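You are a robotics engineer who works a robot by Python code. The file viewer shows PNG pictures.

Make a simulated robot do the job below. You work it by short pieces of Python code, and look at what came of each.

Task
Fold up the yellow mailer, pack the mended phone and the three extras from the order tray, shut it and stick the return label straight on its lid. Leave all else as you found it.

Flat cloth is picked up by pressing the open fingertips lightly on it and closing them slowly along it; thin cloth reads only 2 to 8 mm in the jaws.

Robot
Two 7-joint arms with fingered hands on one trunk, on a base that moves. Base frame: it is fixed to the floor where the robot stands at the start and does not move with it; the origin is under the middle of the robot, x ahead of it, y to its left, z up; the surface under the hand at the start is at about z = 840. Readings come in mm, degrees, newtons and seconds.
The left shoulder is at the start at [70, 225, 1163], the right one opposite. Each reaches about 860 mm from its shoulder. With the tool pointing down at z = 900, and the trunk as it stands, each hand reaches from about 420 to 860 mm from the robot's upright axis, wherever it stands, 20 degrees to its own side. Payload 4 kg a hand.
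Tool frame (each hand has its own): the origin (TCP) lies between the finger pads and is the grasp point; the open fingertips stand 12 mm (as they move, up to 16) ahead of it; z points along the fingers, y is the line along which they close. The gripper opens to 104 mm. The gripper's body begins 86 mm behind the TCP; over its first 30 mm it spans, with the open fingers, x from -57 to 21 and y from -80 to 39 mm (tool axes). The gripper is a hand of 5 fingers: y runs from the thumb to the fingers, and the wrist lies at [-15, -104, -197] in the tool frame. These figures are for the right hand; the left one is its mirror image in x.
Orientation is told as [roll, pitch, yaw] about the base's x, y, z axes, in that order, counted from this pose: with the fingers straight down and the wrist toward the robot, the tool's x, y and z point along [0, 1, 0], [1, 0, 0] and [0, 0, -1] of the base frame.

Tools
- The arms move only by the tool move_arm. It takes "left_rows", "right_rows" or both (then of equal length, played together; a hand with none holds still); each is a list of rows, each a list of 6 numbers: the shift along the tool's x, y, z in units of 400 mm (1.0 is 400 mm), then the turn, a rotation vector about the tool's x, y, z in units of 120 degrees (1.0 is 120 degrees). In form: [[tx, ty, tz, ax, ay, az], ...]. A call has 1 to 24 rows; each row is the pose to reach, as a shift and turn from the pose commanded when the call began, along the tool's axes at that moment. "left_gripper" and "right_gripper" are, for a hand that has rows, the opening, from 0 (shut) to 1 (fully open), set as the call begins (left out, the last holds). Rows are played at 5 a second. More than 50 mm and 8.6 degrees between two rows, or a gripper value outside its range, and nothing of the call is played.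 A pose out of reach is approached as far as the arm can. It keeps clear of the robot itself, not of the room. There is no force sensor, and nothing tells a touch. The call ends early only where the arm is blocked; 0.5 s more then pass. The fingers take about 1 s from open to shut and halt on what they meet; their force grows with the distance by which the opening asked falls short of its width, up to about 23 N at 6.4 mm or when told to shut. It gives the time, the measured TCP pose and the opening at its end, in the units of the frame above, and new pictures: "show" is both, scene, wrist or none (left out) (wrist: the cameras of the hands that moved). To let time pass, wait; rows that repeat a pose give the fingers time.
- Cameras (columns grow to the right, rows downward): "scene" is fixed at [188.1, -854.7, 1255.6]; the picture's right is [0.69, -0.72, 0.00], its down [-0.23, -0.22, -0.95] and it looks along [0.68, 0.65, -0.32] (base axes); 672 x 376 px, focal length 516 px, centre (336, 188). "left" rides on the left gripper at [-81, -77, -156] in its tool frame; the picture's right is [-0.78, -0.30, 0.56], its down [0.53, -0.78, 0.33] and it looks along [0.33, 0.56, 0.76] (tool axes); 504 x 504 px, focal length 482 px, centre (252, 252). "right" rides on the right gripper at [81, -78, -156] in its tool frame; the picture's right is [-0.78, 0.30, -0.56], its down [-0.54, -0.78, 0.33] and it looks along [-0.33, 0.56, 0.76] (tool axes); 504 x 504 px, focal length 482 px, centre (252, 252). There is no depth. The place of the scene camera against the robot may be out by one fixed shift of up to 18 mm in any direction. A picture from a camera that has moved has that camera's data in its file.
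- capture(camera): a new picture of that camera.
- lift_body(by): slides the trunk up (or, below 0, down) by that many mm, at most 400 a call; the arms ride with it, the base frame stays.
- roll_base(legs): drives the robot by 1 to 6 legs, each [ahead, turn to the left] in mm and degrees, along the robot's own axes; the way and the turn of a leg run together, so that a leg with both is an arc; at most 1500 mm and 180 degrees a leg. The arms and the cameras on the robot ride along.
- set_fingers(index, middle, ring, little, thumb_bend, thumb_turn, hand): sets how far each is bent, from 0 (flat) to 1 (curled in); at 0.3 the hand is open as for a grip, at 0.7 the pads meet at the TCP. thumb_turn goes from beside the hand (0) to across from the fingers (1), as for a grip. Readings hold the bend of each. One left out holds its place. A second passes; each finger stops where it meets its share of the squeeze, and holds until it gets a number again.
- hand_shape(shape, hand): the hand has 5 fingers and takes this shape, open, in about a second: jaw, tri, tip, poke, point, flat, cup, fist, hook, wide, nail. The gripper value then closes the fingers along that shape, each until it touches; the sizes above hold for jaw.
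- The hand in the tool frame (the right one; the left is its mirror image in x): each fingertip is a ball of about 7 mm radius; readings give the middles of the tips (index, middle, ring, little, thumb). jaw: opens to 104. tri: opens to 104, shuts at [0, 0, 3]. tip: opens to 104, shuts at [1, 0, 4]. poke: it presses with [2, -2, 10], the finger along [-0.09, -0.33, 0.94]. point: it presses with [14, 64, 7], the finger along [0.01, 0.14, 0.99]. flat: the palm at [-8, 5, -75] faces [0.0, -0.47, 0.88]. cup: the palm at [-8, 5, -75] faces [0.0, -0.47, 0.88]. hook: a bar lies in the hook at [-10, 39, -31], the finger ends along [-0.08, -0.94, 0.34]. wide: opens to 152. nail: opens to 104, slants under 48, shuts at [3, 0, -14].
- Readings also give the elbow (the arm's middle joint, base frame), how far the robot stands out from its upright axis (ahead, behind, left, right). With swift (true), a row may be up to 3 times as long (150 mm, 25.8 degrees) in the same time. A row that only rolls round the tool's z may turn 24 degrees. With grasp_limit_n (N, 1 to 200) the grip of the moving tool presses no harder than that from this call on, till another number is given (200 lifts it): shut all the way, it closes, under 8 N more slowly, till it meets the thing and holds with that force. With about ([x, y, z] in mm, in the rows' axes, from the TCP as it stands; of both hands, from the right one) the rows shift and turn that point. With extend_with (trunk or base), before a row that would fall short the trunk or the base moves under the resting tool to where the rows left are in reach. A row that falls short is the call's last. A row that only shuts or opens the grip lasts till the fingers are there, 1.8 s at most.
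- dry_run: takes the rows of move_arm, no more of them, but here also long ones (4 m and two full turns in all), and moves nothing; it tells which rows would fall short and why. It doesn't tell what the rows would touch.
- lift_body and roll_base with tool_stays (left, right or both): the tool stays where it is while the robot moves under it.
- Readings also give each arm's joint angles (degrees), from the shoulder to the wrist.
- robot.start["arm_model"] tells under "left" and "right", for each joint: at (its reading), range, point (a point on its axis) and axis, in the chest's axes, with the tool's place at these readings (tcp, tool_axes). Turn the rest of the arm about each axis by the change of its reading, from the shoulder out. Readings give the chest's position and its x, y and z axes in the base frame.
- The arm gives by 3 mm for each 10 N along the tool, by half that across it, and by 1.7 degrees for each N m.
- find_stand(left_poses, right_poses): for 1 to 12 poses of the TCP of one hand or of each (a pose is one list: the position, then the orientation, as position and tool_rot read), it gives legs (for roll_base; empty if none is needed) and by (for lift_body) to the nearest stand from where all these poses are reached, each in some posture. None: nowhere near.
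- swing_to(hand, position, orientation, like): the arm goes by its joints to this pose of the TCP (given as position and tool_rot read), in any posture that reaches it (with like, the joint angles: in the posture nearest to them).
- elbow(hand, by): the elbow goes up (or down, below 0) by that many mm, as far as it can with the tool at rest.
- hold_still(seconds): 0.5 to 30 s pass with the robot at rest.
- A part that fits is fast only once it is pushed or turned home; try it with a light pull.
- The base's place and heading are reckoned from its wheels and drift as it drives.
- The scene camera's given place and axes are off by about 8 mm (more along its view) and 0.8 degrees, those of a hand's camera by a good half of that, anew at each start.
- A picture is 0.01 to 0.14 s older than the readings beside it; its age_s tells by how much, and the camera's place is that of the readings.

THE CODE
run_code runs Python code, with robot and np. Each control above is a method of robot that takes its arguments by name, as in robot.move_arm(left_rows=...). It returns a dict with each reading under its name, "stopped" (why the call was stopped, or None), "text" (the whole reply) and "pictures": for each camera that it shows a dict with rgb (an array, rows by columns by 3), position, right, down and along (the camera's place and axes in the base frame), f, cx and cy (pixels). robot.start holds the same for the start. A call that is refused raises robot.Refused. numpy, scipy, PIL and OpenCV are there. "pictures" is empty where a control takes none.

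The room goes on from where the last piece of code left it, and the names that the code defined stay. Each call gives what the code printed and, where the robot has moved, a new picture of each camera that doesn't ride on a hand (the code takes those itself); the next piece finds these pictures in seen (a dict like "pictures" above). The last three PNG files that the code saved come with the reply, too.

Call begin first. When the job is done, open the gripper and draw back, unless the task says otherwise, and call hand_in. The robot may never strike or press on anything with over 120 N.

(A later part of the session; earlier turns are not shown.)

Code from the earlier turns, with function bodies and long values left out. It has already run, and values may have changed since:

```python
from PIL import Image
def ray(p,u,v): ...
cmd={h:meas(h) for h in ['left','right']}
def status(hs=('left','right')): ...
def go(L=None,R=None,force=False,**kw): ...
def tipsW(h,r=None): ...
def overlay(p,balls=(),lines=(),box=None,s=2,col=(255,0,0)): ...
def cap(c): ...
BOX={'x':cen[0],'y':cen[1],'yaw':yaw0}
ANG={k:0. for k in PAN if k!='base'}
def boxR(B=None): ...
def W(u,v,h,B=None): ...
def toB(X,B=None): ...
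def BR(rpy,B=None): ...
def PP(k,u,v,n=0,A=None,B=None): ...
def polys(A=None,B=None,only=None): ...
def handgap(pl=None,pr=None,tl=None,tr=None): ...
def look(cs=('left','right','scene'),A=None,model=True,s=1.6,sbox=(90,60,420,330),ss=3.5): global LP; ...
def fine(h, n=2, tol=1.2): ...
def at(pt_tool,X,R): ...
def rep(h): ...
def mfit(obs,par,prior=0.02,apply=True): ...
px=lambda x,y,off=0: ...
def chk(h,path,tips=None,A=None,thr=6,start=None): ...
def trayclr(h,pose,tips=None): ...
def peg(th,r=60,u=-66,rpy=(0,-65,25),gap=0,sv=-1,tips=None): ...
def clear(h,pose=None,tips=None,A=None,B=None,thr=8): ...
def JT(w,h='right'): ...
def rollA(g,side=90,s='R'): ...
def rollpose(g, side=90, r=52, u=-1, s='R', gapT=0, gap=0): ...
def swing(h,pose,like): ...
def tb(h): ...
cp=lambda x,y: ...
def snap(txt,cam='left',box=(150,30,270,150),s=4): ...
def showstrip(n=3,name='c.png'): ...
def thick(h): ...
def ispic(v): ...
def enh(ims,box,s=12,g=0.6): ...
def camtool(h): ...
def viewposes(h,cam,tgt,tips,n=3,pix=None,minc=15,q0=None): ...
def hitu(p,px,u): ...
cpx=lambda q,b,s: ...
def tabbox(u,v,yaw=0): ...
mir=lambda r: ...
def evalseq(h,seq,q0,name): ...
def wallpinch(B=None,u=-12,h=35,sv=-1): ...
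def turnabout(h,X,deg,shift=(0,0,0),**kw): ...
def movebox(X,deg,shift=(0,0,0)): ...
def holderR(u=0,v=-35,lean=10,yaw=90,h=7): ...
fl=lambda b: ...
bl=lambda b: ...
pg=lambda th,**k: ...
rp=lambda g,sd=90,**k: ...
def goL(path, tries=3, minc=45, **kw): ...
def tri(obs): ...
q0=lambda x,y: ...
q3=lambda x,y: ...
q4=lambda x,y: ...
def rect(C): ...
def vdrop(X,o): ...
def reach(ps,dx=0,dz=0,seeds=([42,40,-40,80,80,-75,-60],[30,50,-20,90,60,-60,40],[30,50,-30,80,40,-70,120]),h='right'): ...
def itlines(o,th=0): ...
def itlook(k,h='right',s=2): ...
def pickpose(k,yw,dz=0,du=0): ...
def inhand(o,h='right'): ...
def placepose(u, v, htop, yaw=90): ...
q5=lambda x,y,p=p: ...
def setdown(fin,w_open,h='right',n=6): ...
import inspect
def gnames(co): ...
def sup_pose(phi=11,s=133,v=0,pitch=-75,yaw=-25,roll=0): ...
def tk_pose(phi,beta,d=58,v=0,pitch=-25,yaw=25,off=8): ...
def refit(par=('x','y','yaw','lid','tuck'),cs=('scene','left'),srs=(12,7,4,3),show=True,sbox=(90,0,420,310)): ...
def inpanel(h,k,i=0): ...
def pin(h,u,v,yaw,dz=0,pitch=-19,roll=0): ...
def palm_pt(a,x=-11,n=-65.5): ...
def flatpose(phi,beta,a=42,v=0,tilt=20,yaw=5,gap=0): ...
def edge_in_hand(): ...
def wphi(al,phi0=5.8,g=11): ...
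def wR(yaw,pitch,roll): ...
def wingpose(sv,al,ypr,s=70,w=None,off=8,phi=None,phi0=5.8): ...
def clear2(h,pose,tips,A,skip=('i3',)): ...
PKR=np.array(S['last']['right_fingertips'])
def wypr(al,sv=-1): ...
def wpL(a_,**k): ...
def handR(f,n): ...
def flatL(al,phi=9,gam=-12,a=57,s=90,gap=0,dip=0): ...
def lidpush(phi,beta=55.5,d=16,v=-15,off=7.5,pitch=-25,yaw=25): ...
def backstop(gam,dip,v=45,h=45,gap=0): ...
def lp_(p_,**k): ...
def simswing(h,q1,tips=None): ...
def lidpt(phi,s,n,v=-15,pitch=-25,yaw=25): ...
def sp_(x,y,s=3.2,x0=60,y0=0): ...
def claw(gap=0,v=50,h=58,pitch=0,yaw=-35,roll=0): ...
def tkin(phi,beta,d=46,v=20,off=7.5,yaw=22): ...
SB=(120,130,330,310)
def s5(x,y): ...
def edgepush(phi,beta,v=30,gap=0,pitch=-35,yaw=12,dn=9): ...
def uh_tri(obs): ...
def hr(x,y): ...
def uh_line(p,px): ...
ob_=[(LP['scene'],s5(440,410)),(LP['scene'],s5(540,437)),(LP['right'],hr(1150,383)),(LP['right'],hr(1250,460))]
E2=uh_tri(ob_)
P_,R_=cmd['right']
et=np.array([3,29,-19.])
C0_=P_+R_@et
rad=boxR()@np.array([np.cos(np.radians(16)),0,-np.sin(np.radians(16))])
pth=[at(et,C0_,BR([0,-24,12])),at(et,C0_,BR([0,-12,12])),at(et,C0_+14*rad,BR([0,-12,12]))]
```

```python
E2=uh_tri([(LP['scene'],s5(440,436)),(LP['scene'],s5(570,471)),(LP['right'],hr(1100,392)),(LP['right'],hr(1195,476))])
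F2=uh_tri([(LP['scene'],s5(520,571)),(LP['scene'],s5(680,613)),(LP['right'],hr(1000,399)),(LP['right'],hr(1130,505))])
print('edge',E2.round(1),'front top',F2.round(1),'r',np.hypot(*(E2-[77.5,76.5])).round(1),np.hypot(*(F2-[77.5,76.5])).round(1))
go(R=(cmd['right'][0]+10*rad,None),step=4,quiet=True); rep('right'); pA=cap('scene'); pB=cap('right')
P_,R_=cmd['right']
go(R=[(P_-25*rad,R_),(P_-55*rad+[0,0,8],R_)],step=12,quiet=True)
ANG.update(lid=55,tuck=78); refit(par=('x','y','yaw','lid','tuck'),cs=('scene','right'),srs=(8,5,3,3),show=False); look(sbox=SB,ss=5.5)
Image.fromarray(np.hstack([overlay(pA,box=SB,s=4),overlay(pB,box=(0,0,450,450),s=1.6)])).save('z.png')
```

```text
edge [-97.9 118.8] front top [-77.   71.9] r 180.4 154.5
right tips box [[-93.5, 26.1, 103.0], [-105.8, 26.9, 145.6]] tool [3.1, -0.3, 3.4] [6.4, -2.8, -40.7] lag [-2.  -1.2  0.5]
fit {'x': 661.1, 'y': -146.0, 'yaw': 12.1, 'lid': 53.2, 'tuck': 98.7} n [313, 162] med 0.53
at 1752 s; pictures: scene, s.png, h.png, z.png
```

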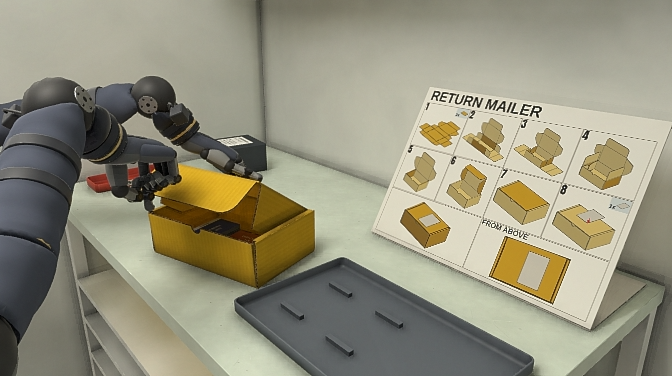

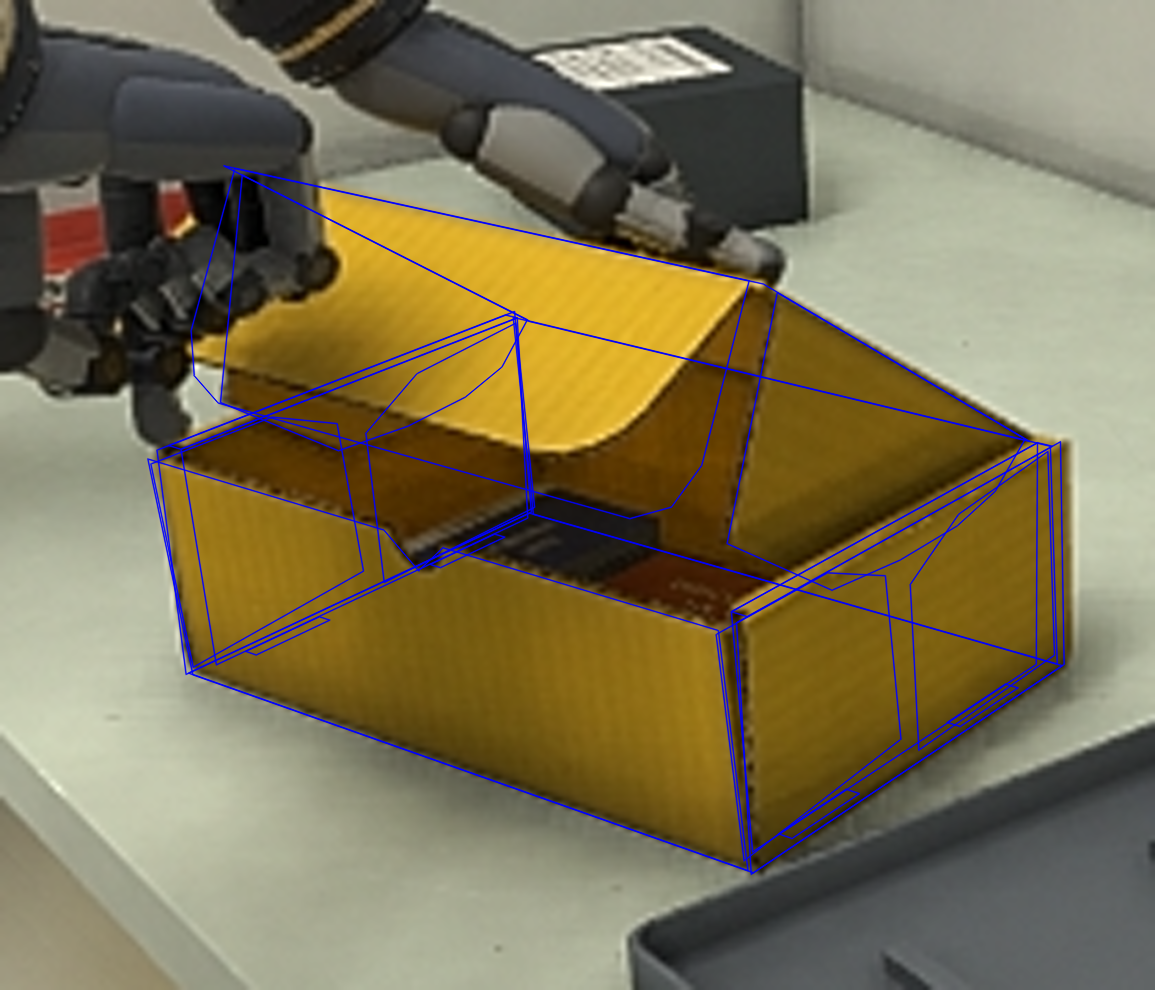

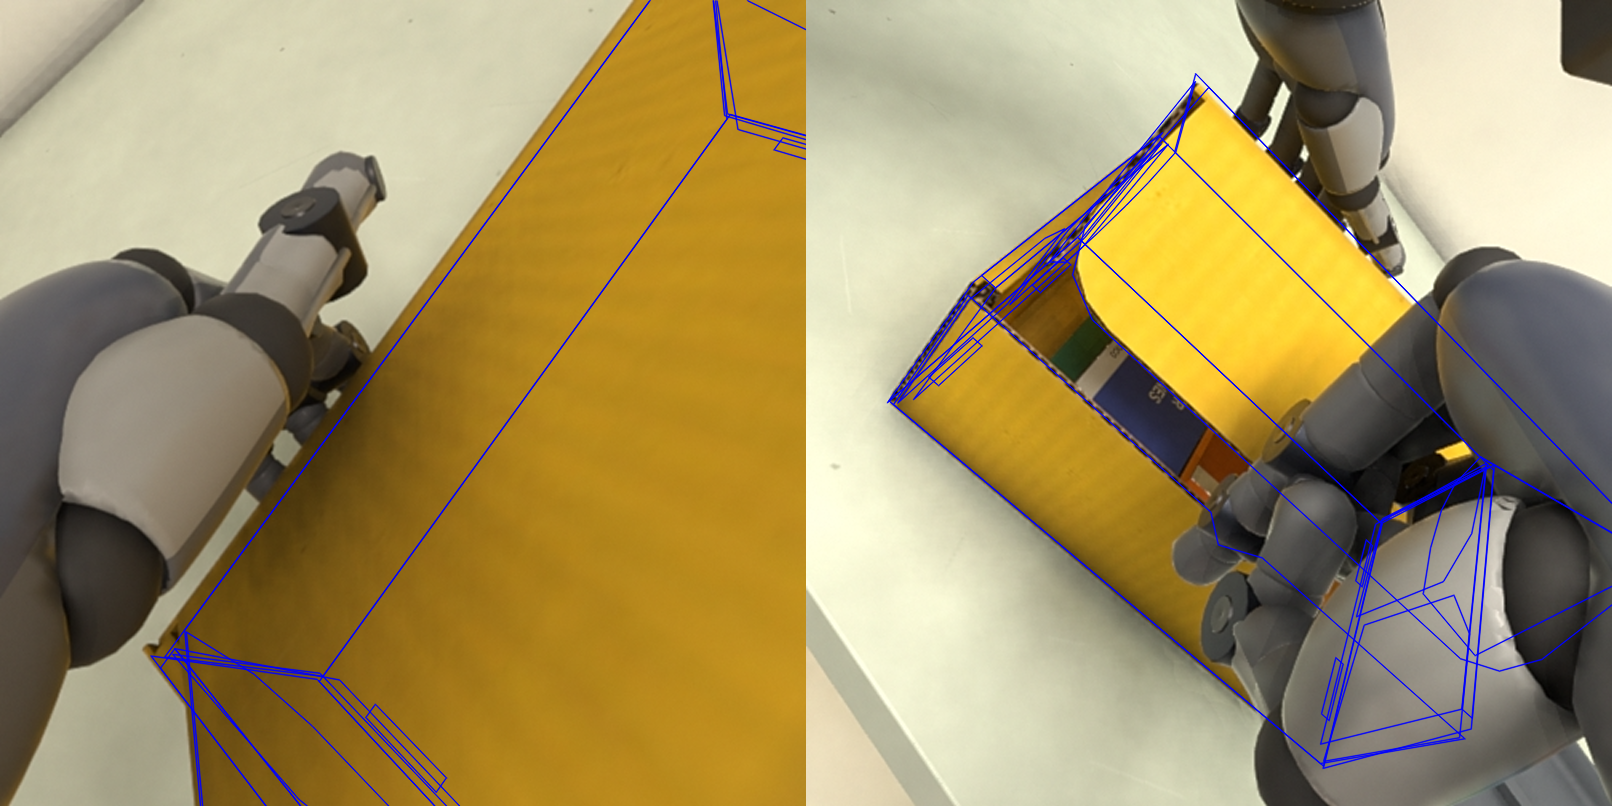

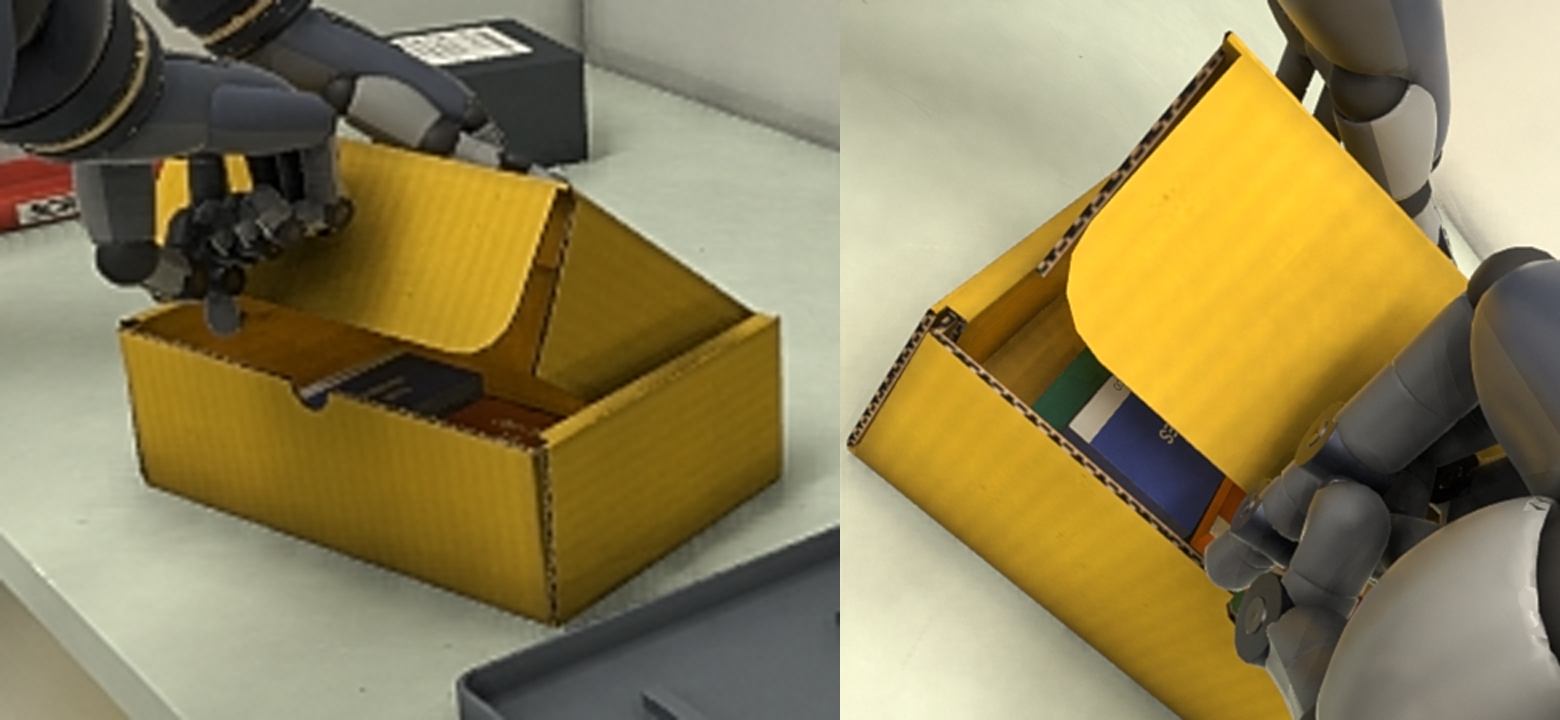

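```python
BOX.update(x=665.0,y=-143.5,yaw=12.1); ANG.update(lid=52,tuck=96)
s4=lambda x,y: sp_(x,y,4,120,130)
base_pts=lambda p,f,a,b,c: [(p,'sideR',-77.5,-117.5,f(*a)),(p,'sideR',77.5,-117.5,f(*b)),(p,'front',-76.5,115.5,f(*c))]
mfit(base_pts(pA,s4,(558,623),(782,476),(144,483))+[(pA,'lid',303.5,-107.5,s4(573,190)),(pA,'tuck',374,-83,s4(466,352))],('x','y','yaw','lid','tuck'))
Image.fromarray(np.hstack([overlay(pA,lines=polys(),box=SB,s=4),overlay(pB,lines=polys(),box=(0,0,450,450),s=1.6)])).save('z.png')
print(toB(PP('tuck',374,0,0)).round(1))
ANG.update(tuck=65); pC=LP['scene']
mfit([(pC,'lid',303.5,-107.5,s5(772,288)),(pC,'tuck',374,-83,s5(542,452))],('lid','tuck'))
Image.fromarray(np.hstack([overlay(pC,lines=polys(),box=SB,s=4),overlay(LP['right'],lines=polys(),box=(0,0,450,450),s=1.6)])).save('h.png'); print(toB(PP('tuck',374,0,0)).round(1))
```

```text
{'x': 667.5, 'y': -142.7, 'yaw': 12.9, 'lid': 51.3, 'tuck': 95.4} res [ 0.3  0.5 -0.8 -0.6  1.1  0.6 -0.3 -0.7 -0.2  0.5]
[-82.2   0.  108.1]
{'lid': 55.4, 'tuck': 56.9} res [ 0.2  1.1  1.2 -0.6]
[-115.6    0.   130.9]
at 1752 s; pictures: z.png, h.png
```

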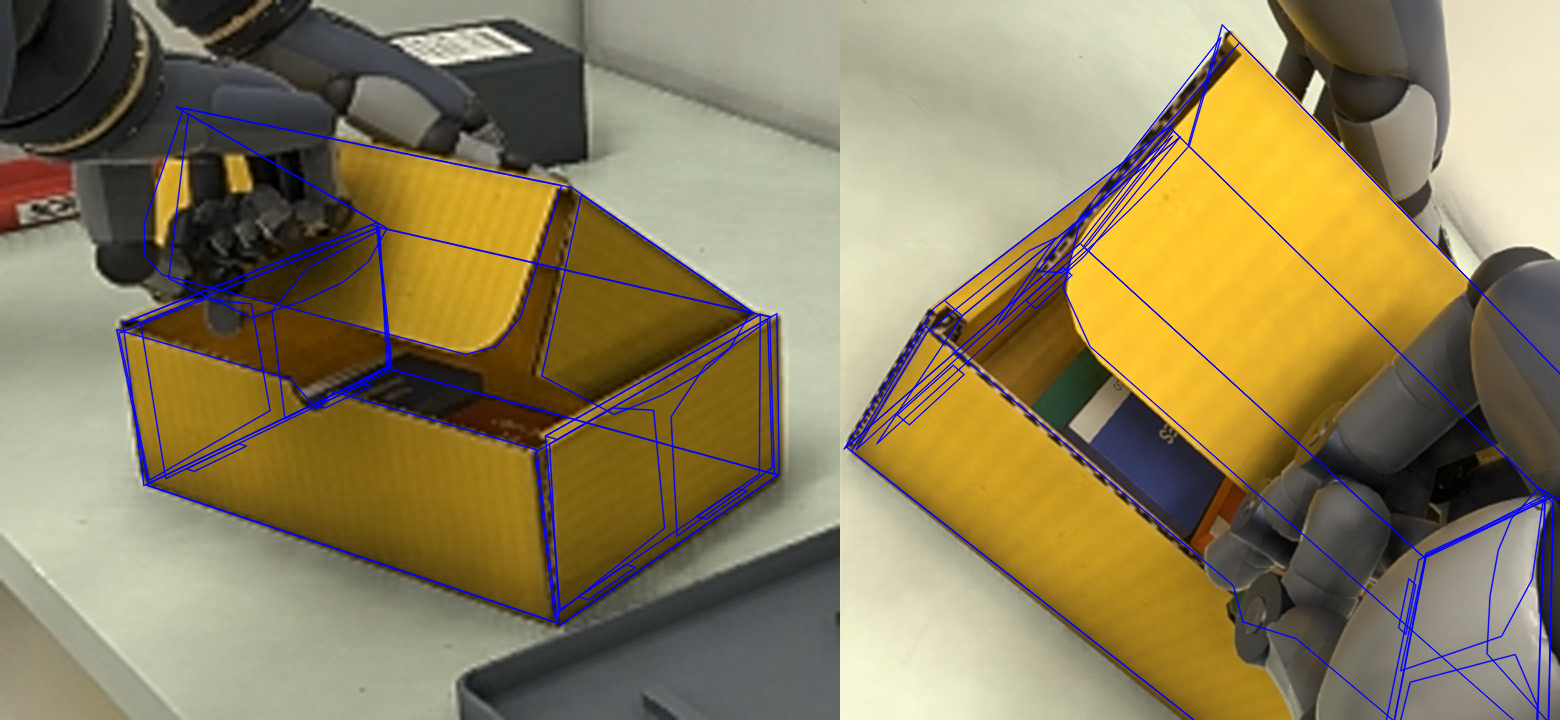

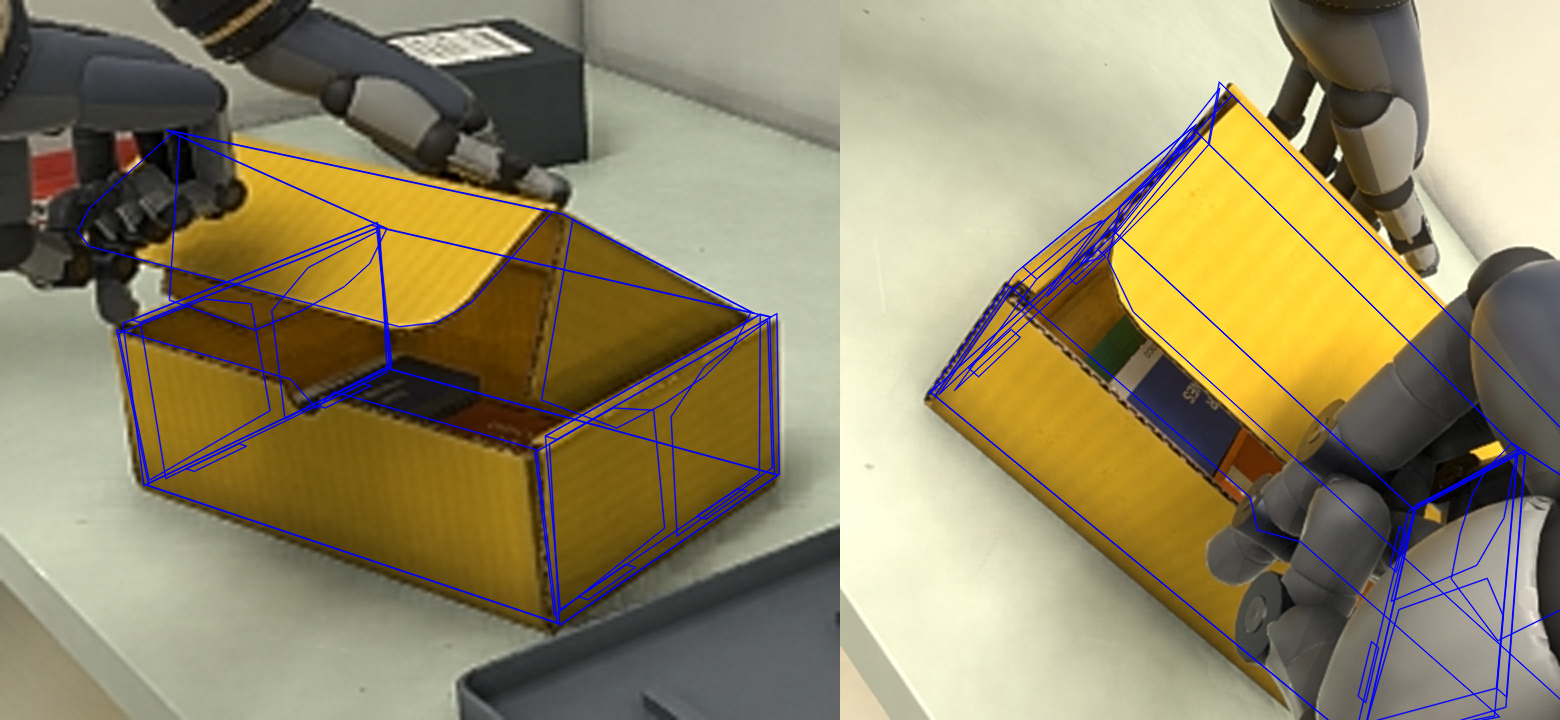

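```python
BOX.update(x=663.8,y=-144.6,yaw=12.2); ANG.update(lid=54,tuck=63.5)
ax=boxR(); P_,R_=cmd['left']
go(L=[(P_+ax@np.array([5,0,0.]),R_),(P_+ax@np.array([5,-20,0.]),R_),(P_+ax@np.array([-1.5,-20,0.]),R_)],step=6,quiet=True); print(toB(tipsW('left'))[:3].round(1).tolist())
def ballp(u,h,v=-3,pitch=-12): return at(PKR[0],W(u,v,h),BR([0,pitch,12]))
print(handgap(None,ballp(-89,102)),handgap(None,ballp(-145,106)))
go(R=[ballp(-150,108),ballp(-140,106)],step=15,quiet=True); fine('right')
go(R=[ballp(-115,105.5),ballp(-100,104.5),ballp(-87,102)],step=6,quiet=True); rep('right'); print(toB(tipsW('left'))[:3].round(1).tolist())
pA=cap('scene'); pB=cap('right')
def two(A=None,model=True):
    L=polys(A) if model else ()
    Image.fromarray(overlay(pA,lines=L,box=SB,s=5.5)).save('s.png'); Image.fromarray(overlay(pB,lines=L,box=(0,20,400,440),s=2.8)).save('h.png')
BOX.update(x=667.5,y=-143.5,yaw=12.6); ANG.update(lid=51.5,tuck=100); two()
```

```text
[[83.9, 12.8, 57.0], [83.8, 30.8, 54.6], [85.3, 50.7, 56.7]]
(24, 'cam', 'palm') (65, 'cam', 'palm')
right tips box [[-88.6, -3.4, 103.6], [-101.0, -2.5, 146.1]] tool [3.1, -0.3, 3.4] [6.4, -2.8, -40.7] lag [-0.3 -0.4  1.6]
[[84.8, 12.6, 57.8], [85.0, 32.0, 57.2], [87.7, 52.2, 58.3]]
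at 1758 s; pictures: scene, s.png, h.png
```

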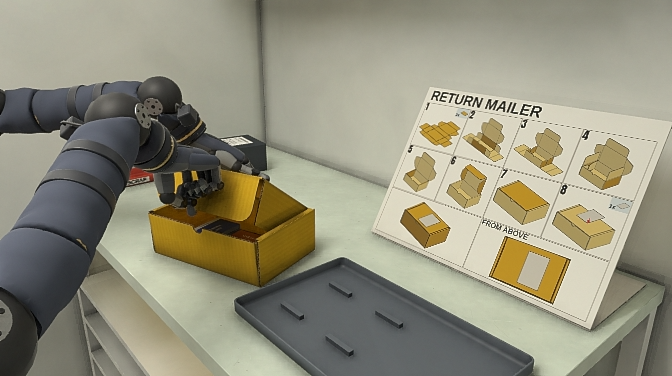

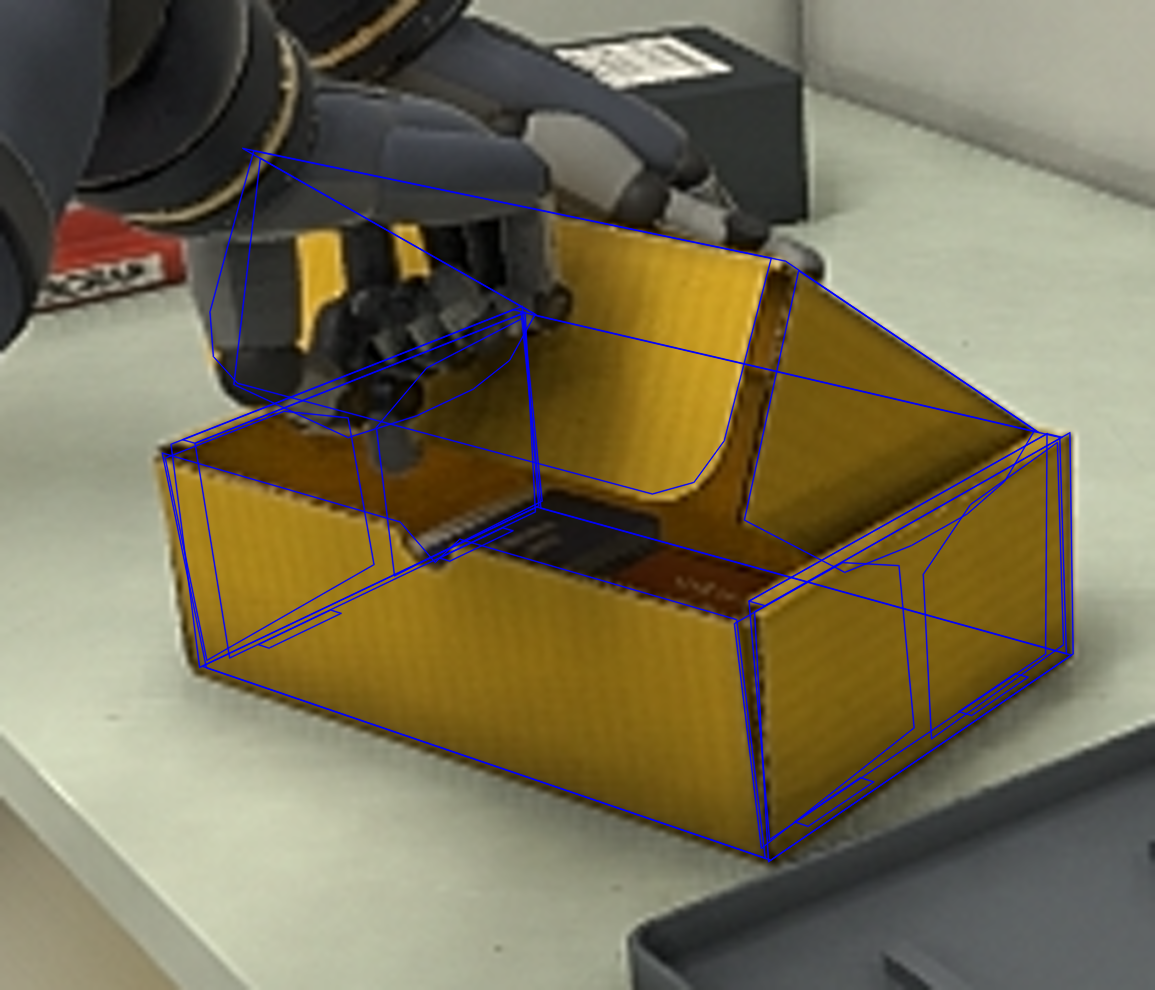

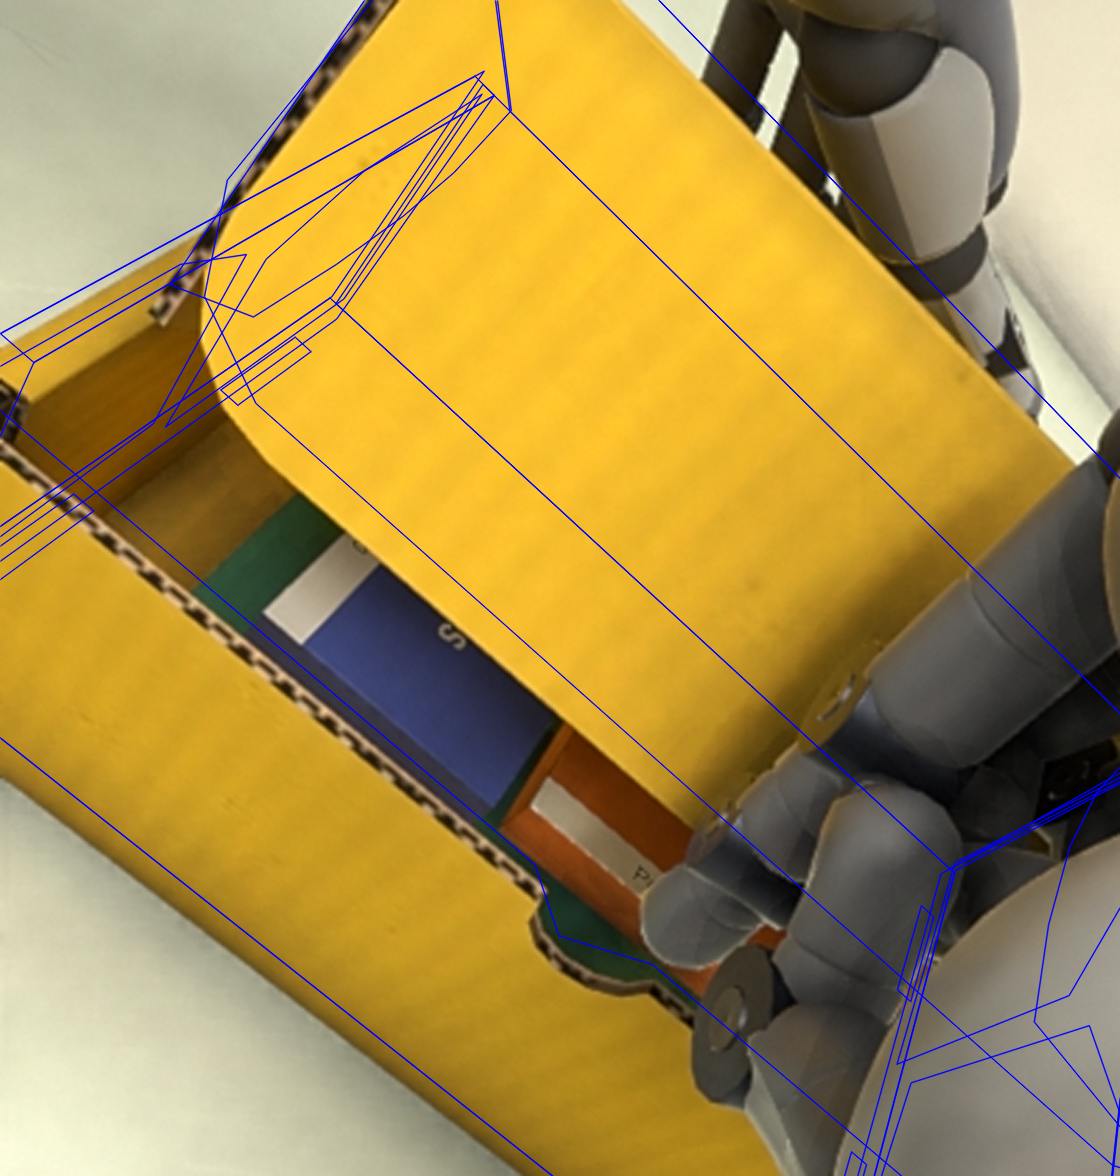

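```python
import inspect
print(BOX, ANG)
print(cmd)
status()
two()
```

```text
{'x': 667.5, 'y': -143.5, 'yaw': 12.6} {'front': np.float64(85.39846573300427), 'back': np.float64(91.33584253704599), 'lid': 51.5, 'tuck': 100, 'feL': 90, 'beL': 90, 'sideL': 90, 'spL': 90.0, 'inL': 90.0, 'wingL': 91.5, 'feR': 90, 'beR': 90, 'sideR': 90, 'spR': 90.0, 'inR': 90.0, 'wingR': 95, 'tilt': 0, 'roll': 0, 'dz': 0}
{'left': (array([696.26384668, -96.7322666 , 906.90866995]), array([[ 0.27373956,  0.95766291, -0.08915381],
       [ 0.95170928, -0.28309485, -0.11877184],
       [-0.13898237, -0.05233596, -0.98891094]])), 'right': (array([ 579.08292948, -169.23886485,  948.9320256 ]), array([[-4.09923034e-01,  8.92188103e-01,  1.89640436e-01],
       [ 9.12120116e-01,  4.00965232e-01,  8.52277911e-02],
       [ 3.46944695e-18,  2.07911691e-01, -9.78147601e-01]]))}
left pos [699.5 -93.1 907.5] rpy [ -7.8   2.5 -16.1] w 47.0 err [3.2 3.6 0.6] 0.6° J [ 59  -1 -60  60  34 -64  39]
right pos [ 578.8 -169.6  950.5] rpy [ -0.1 -12.5  23.9] w 0.1 err [-0.3 -0.4  1.6] 0.6° J [ 23  42 -30 120  34 -65  21]
  elbows [ 408.  200. 1080.] [ 234. -438. 1017.] wallclr 217 chest [  49.   -0. 1243.] t 1758.2
at 1758 s; pictures: s.png, h.png
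```

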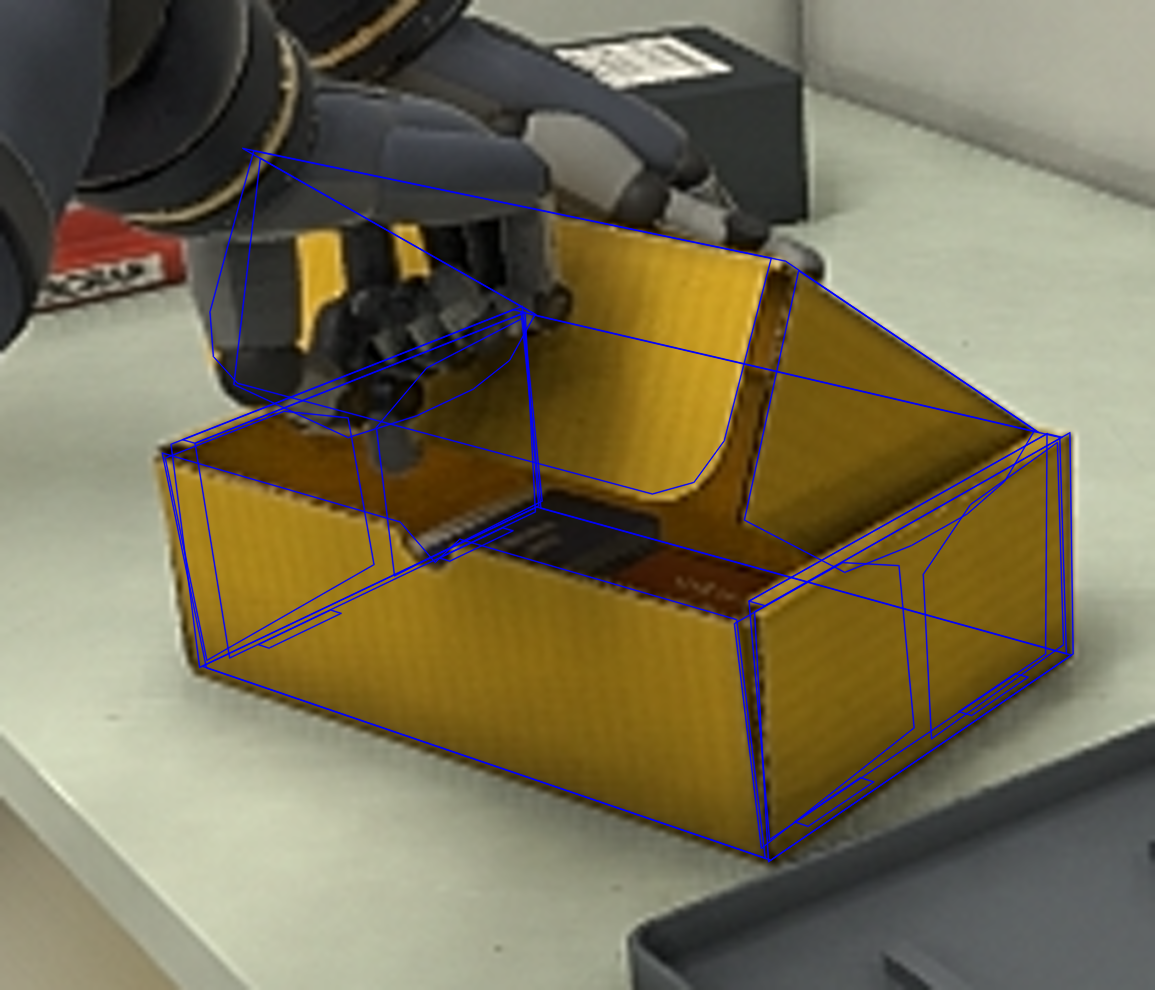

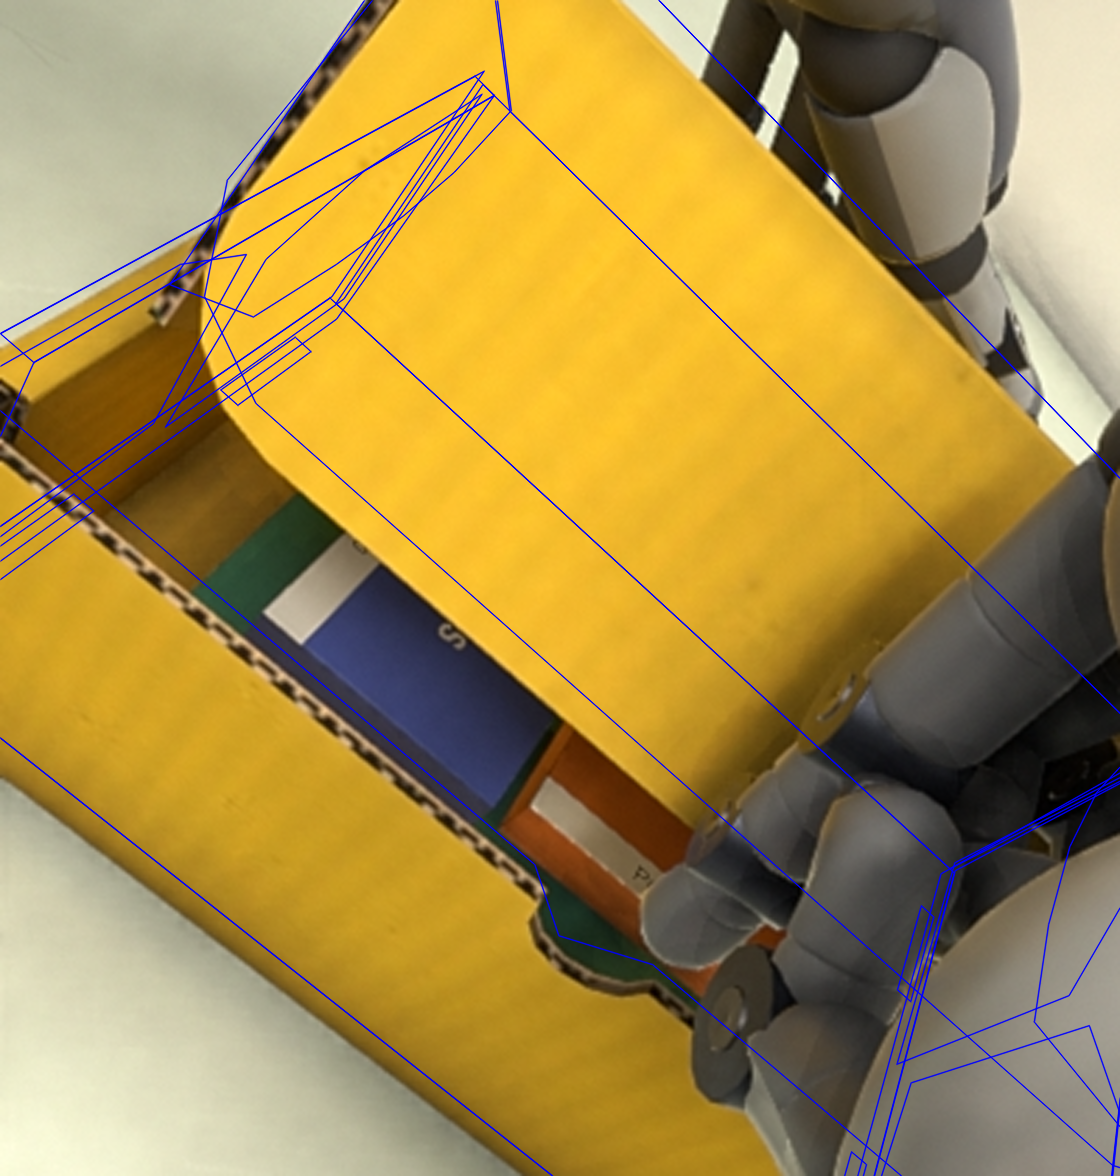

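```python
BOX.update(x=665.0,y=-144.5,yaw=12.6)
def rel(h,du=0,dv=0,dh=0):
    p,R=cmd[h]; return (p+boxR(BOX)@np.array([du,dv,dh],float),R)
def snap(A=None,model=False):
    global pA,pB
    pA=cap('scene'); pB=cap('right'); two(A,model)
go(R=rel('right',-2.3,0,-14),step=5,quiet=True)
print(toB(tipsW('right')[0]) if True else '')
snap()
```

```text
[-92.42261179  -3.00071253  88.21038448]
at 1759 s; pictures: scene, s.png, h.png
```

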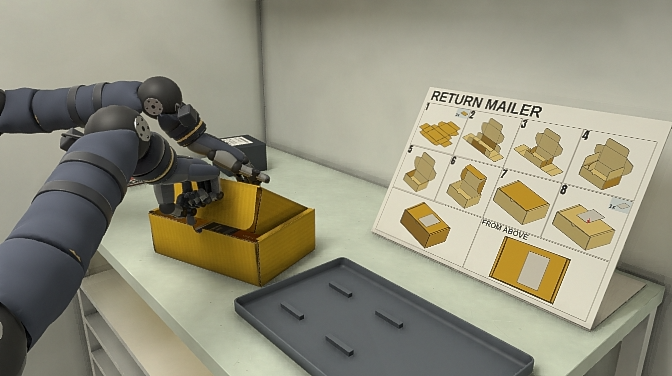

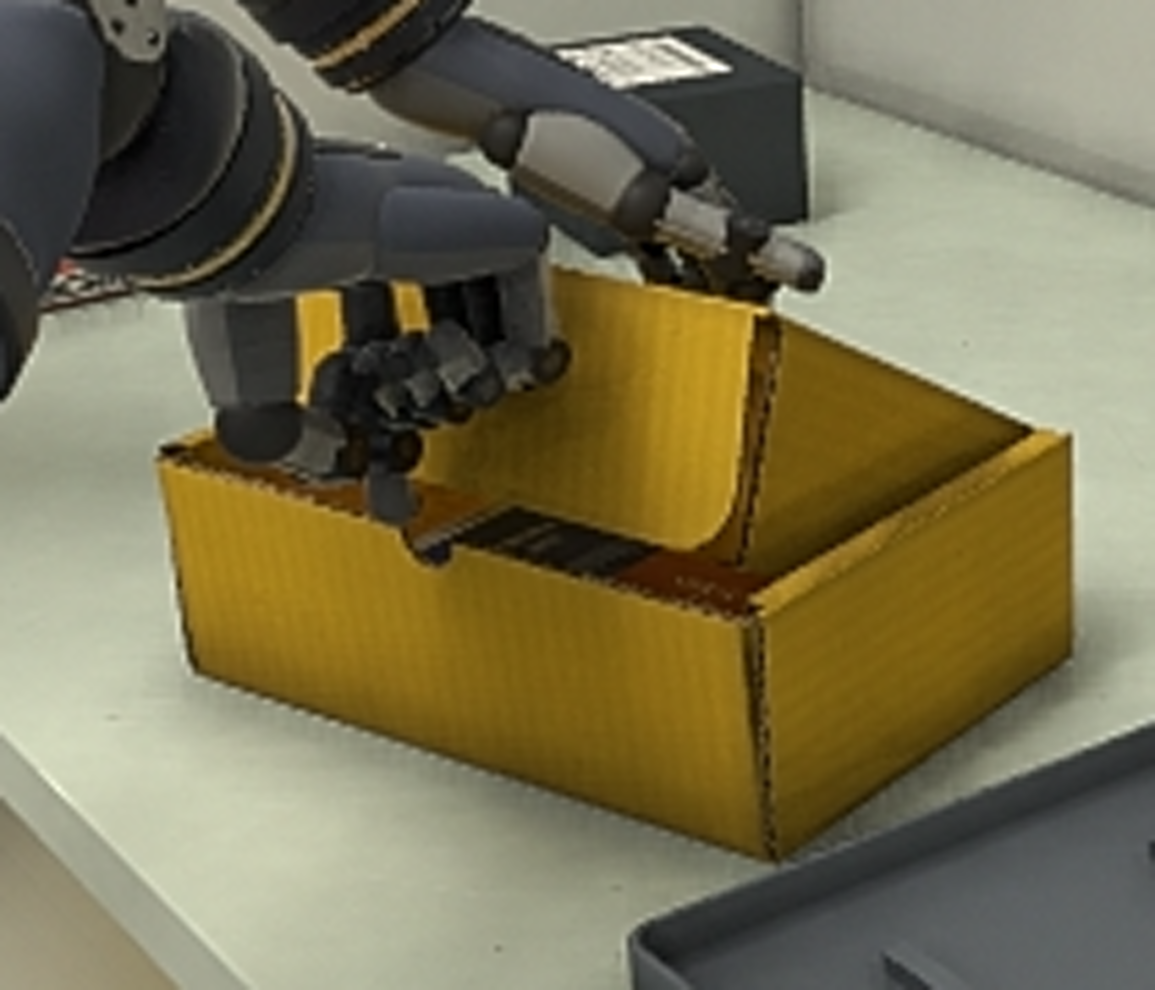

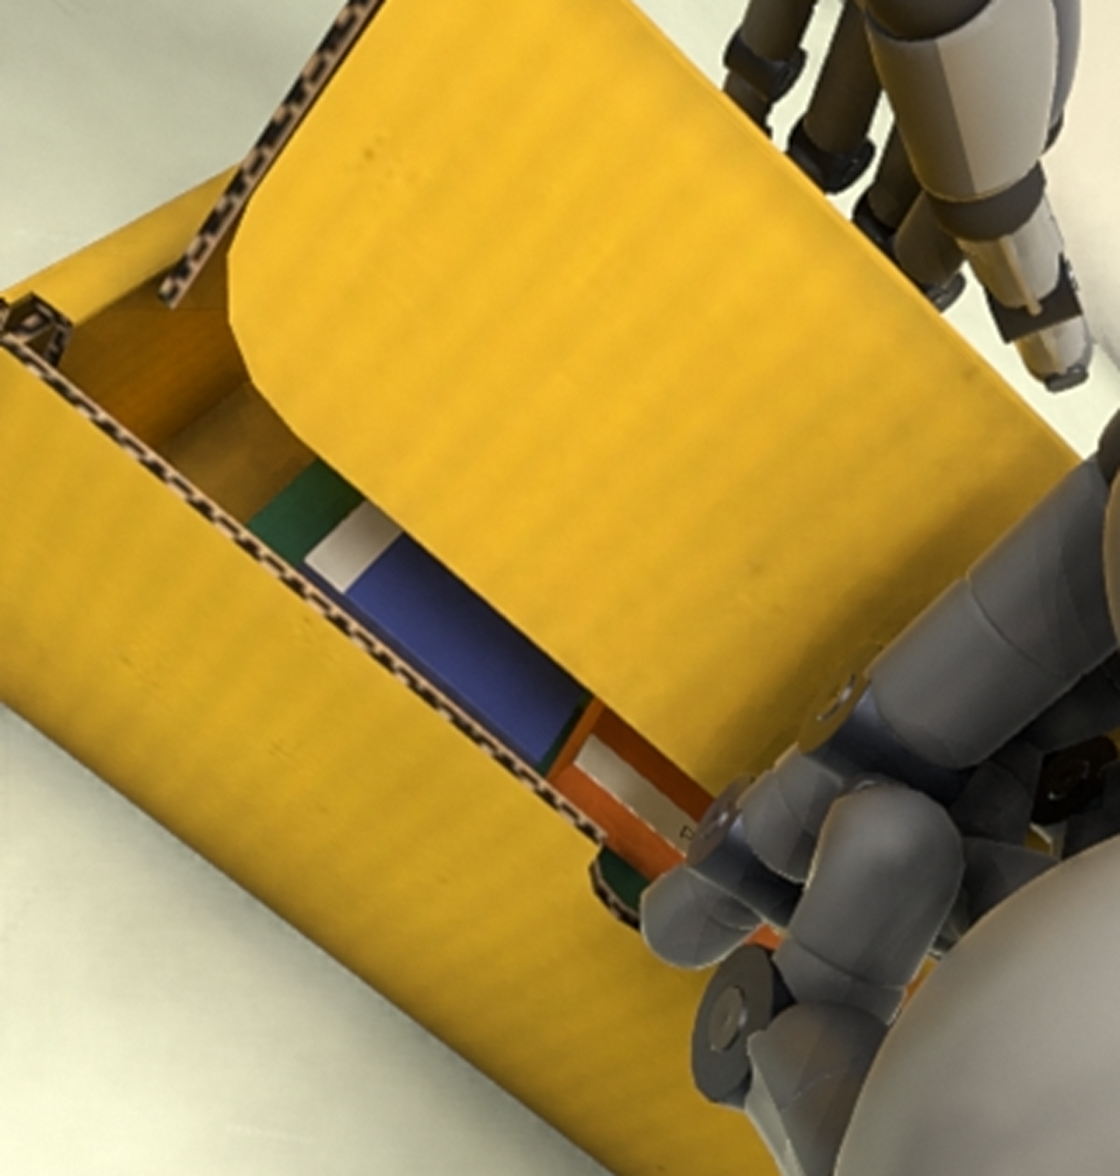

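```python
A={'lid':57,'tuck':101}
two(A,True)
for l,t in [(57,101),(61,99),(65,97),(70,95)]:
    print(l,t,toB(PP('tuck',303.5+70,0,0,{'lid':l,'tuck':t})).round(1), toB(PP('tuck',303.5,0,0,{'lid':l,'tuck':t})).round(1))
print(toB(tipsW('right')).round(1))
```

```text
57 101 [-78.1  -0.   90. ] [-53.4  -0.  155.5]
61 99 [-81.   0.  80.] [-58.6   0.  146.4]
65 97 [-83.2   0.   69.8] [-63.1   0.  136.9]
70 95 [-84.4   0.   56.6] [-67.9   0.  124.6]
[[ -92.4   -3.    88.2]
 [-102.7  -17.8  136.2]
 [-105.6  -34.1  143.9]
 [-106.5  -46.4  149.2]
 [-104.8   -2.   130.7]]
at 1759 s; pictures: s.png, h.png
```

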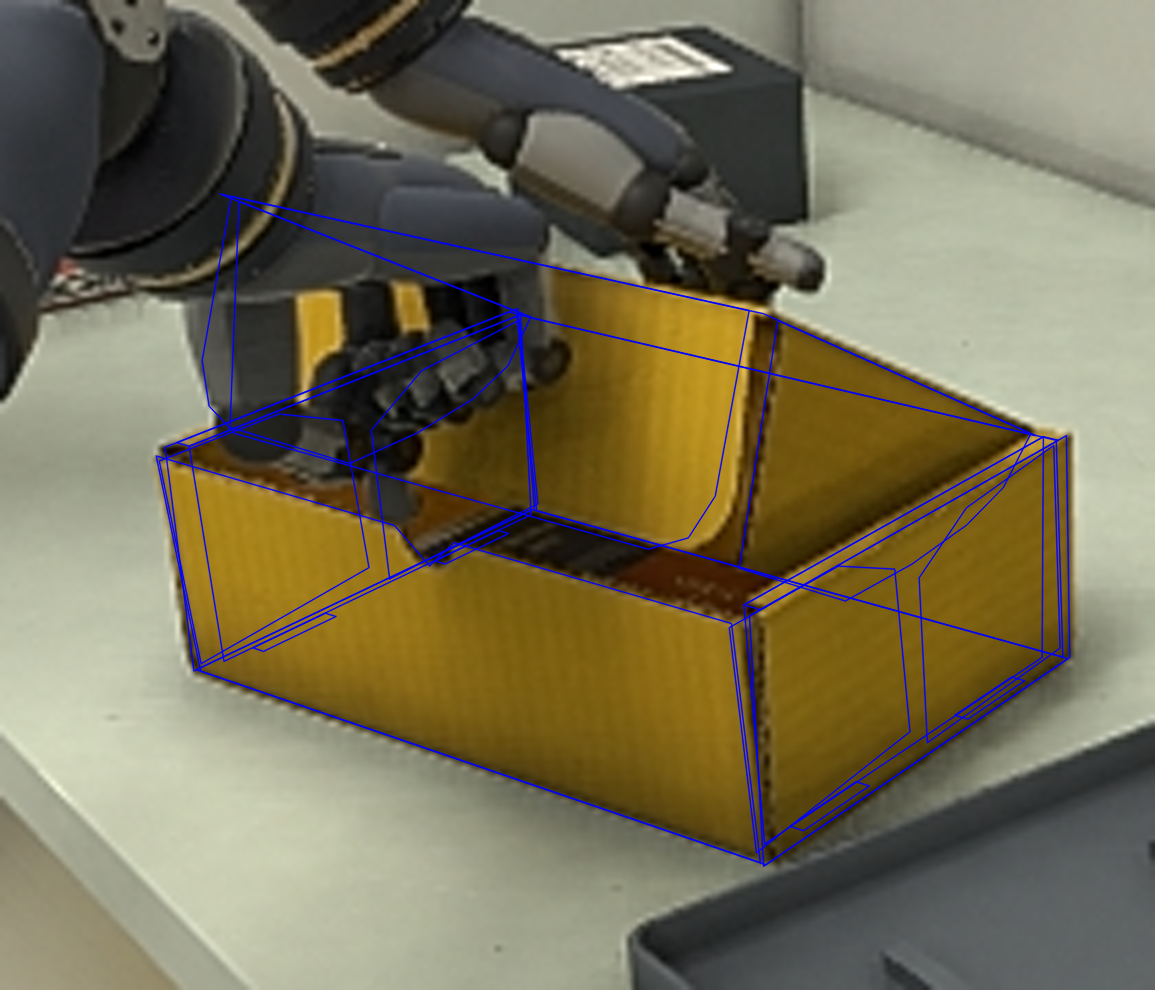

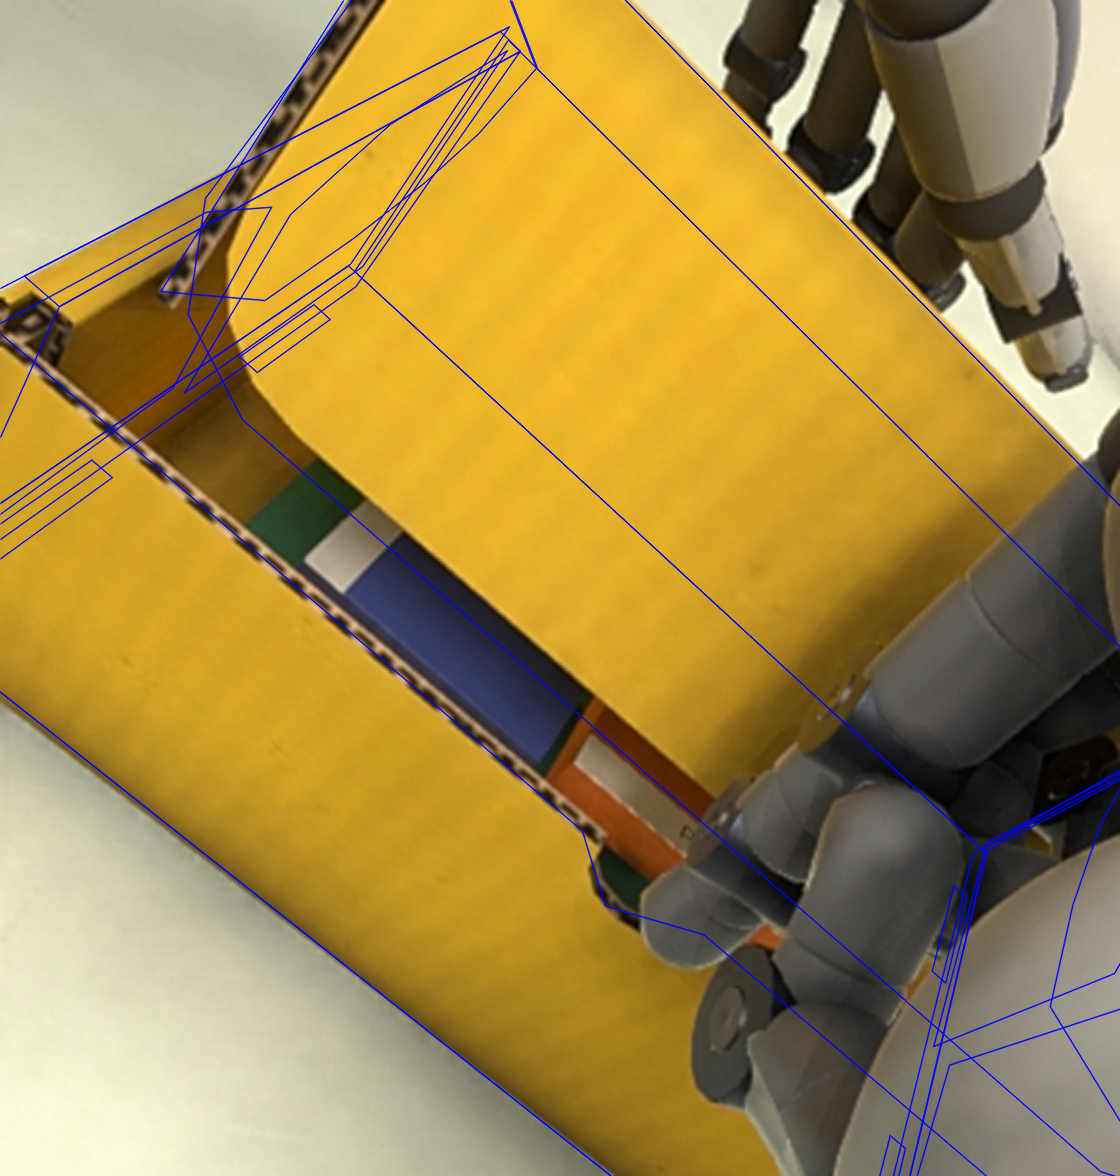

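```python
go(R=rel('right',-4,0,-14),step=5,quiet=True)
print(toB(tipsW('right')[0]).round(1))
snap()
```

```text
[-95.5  -1.2  74.1]
at 1760 s; pictures: scene, s.png, h.png
```

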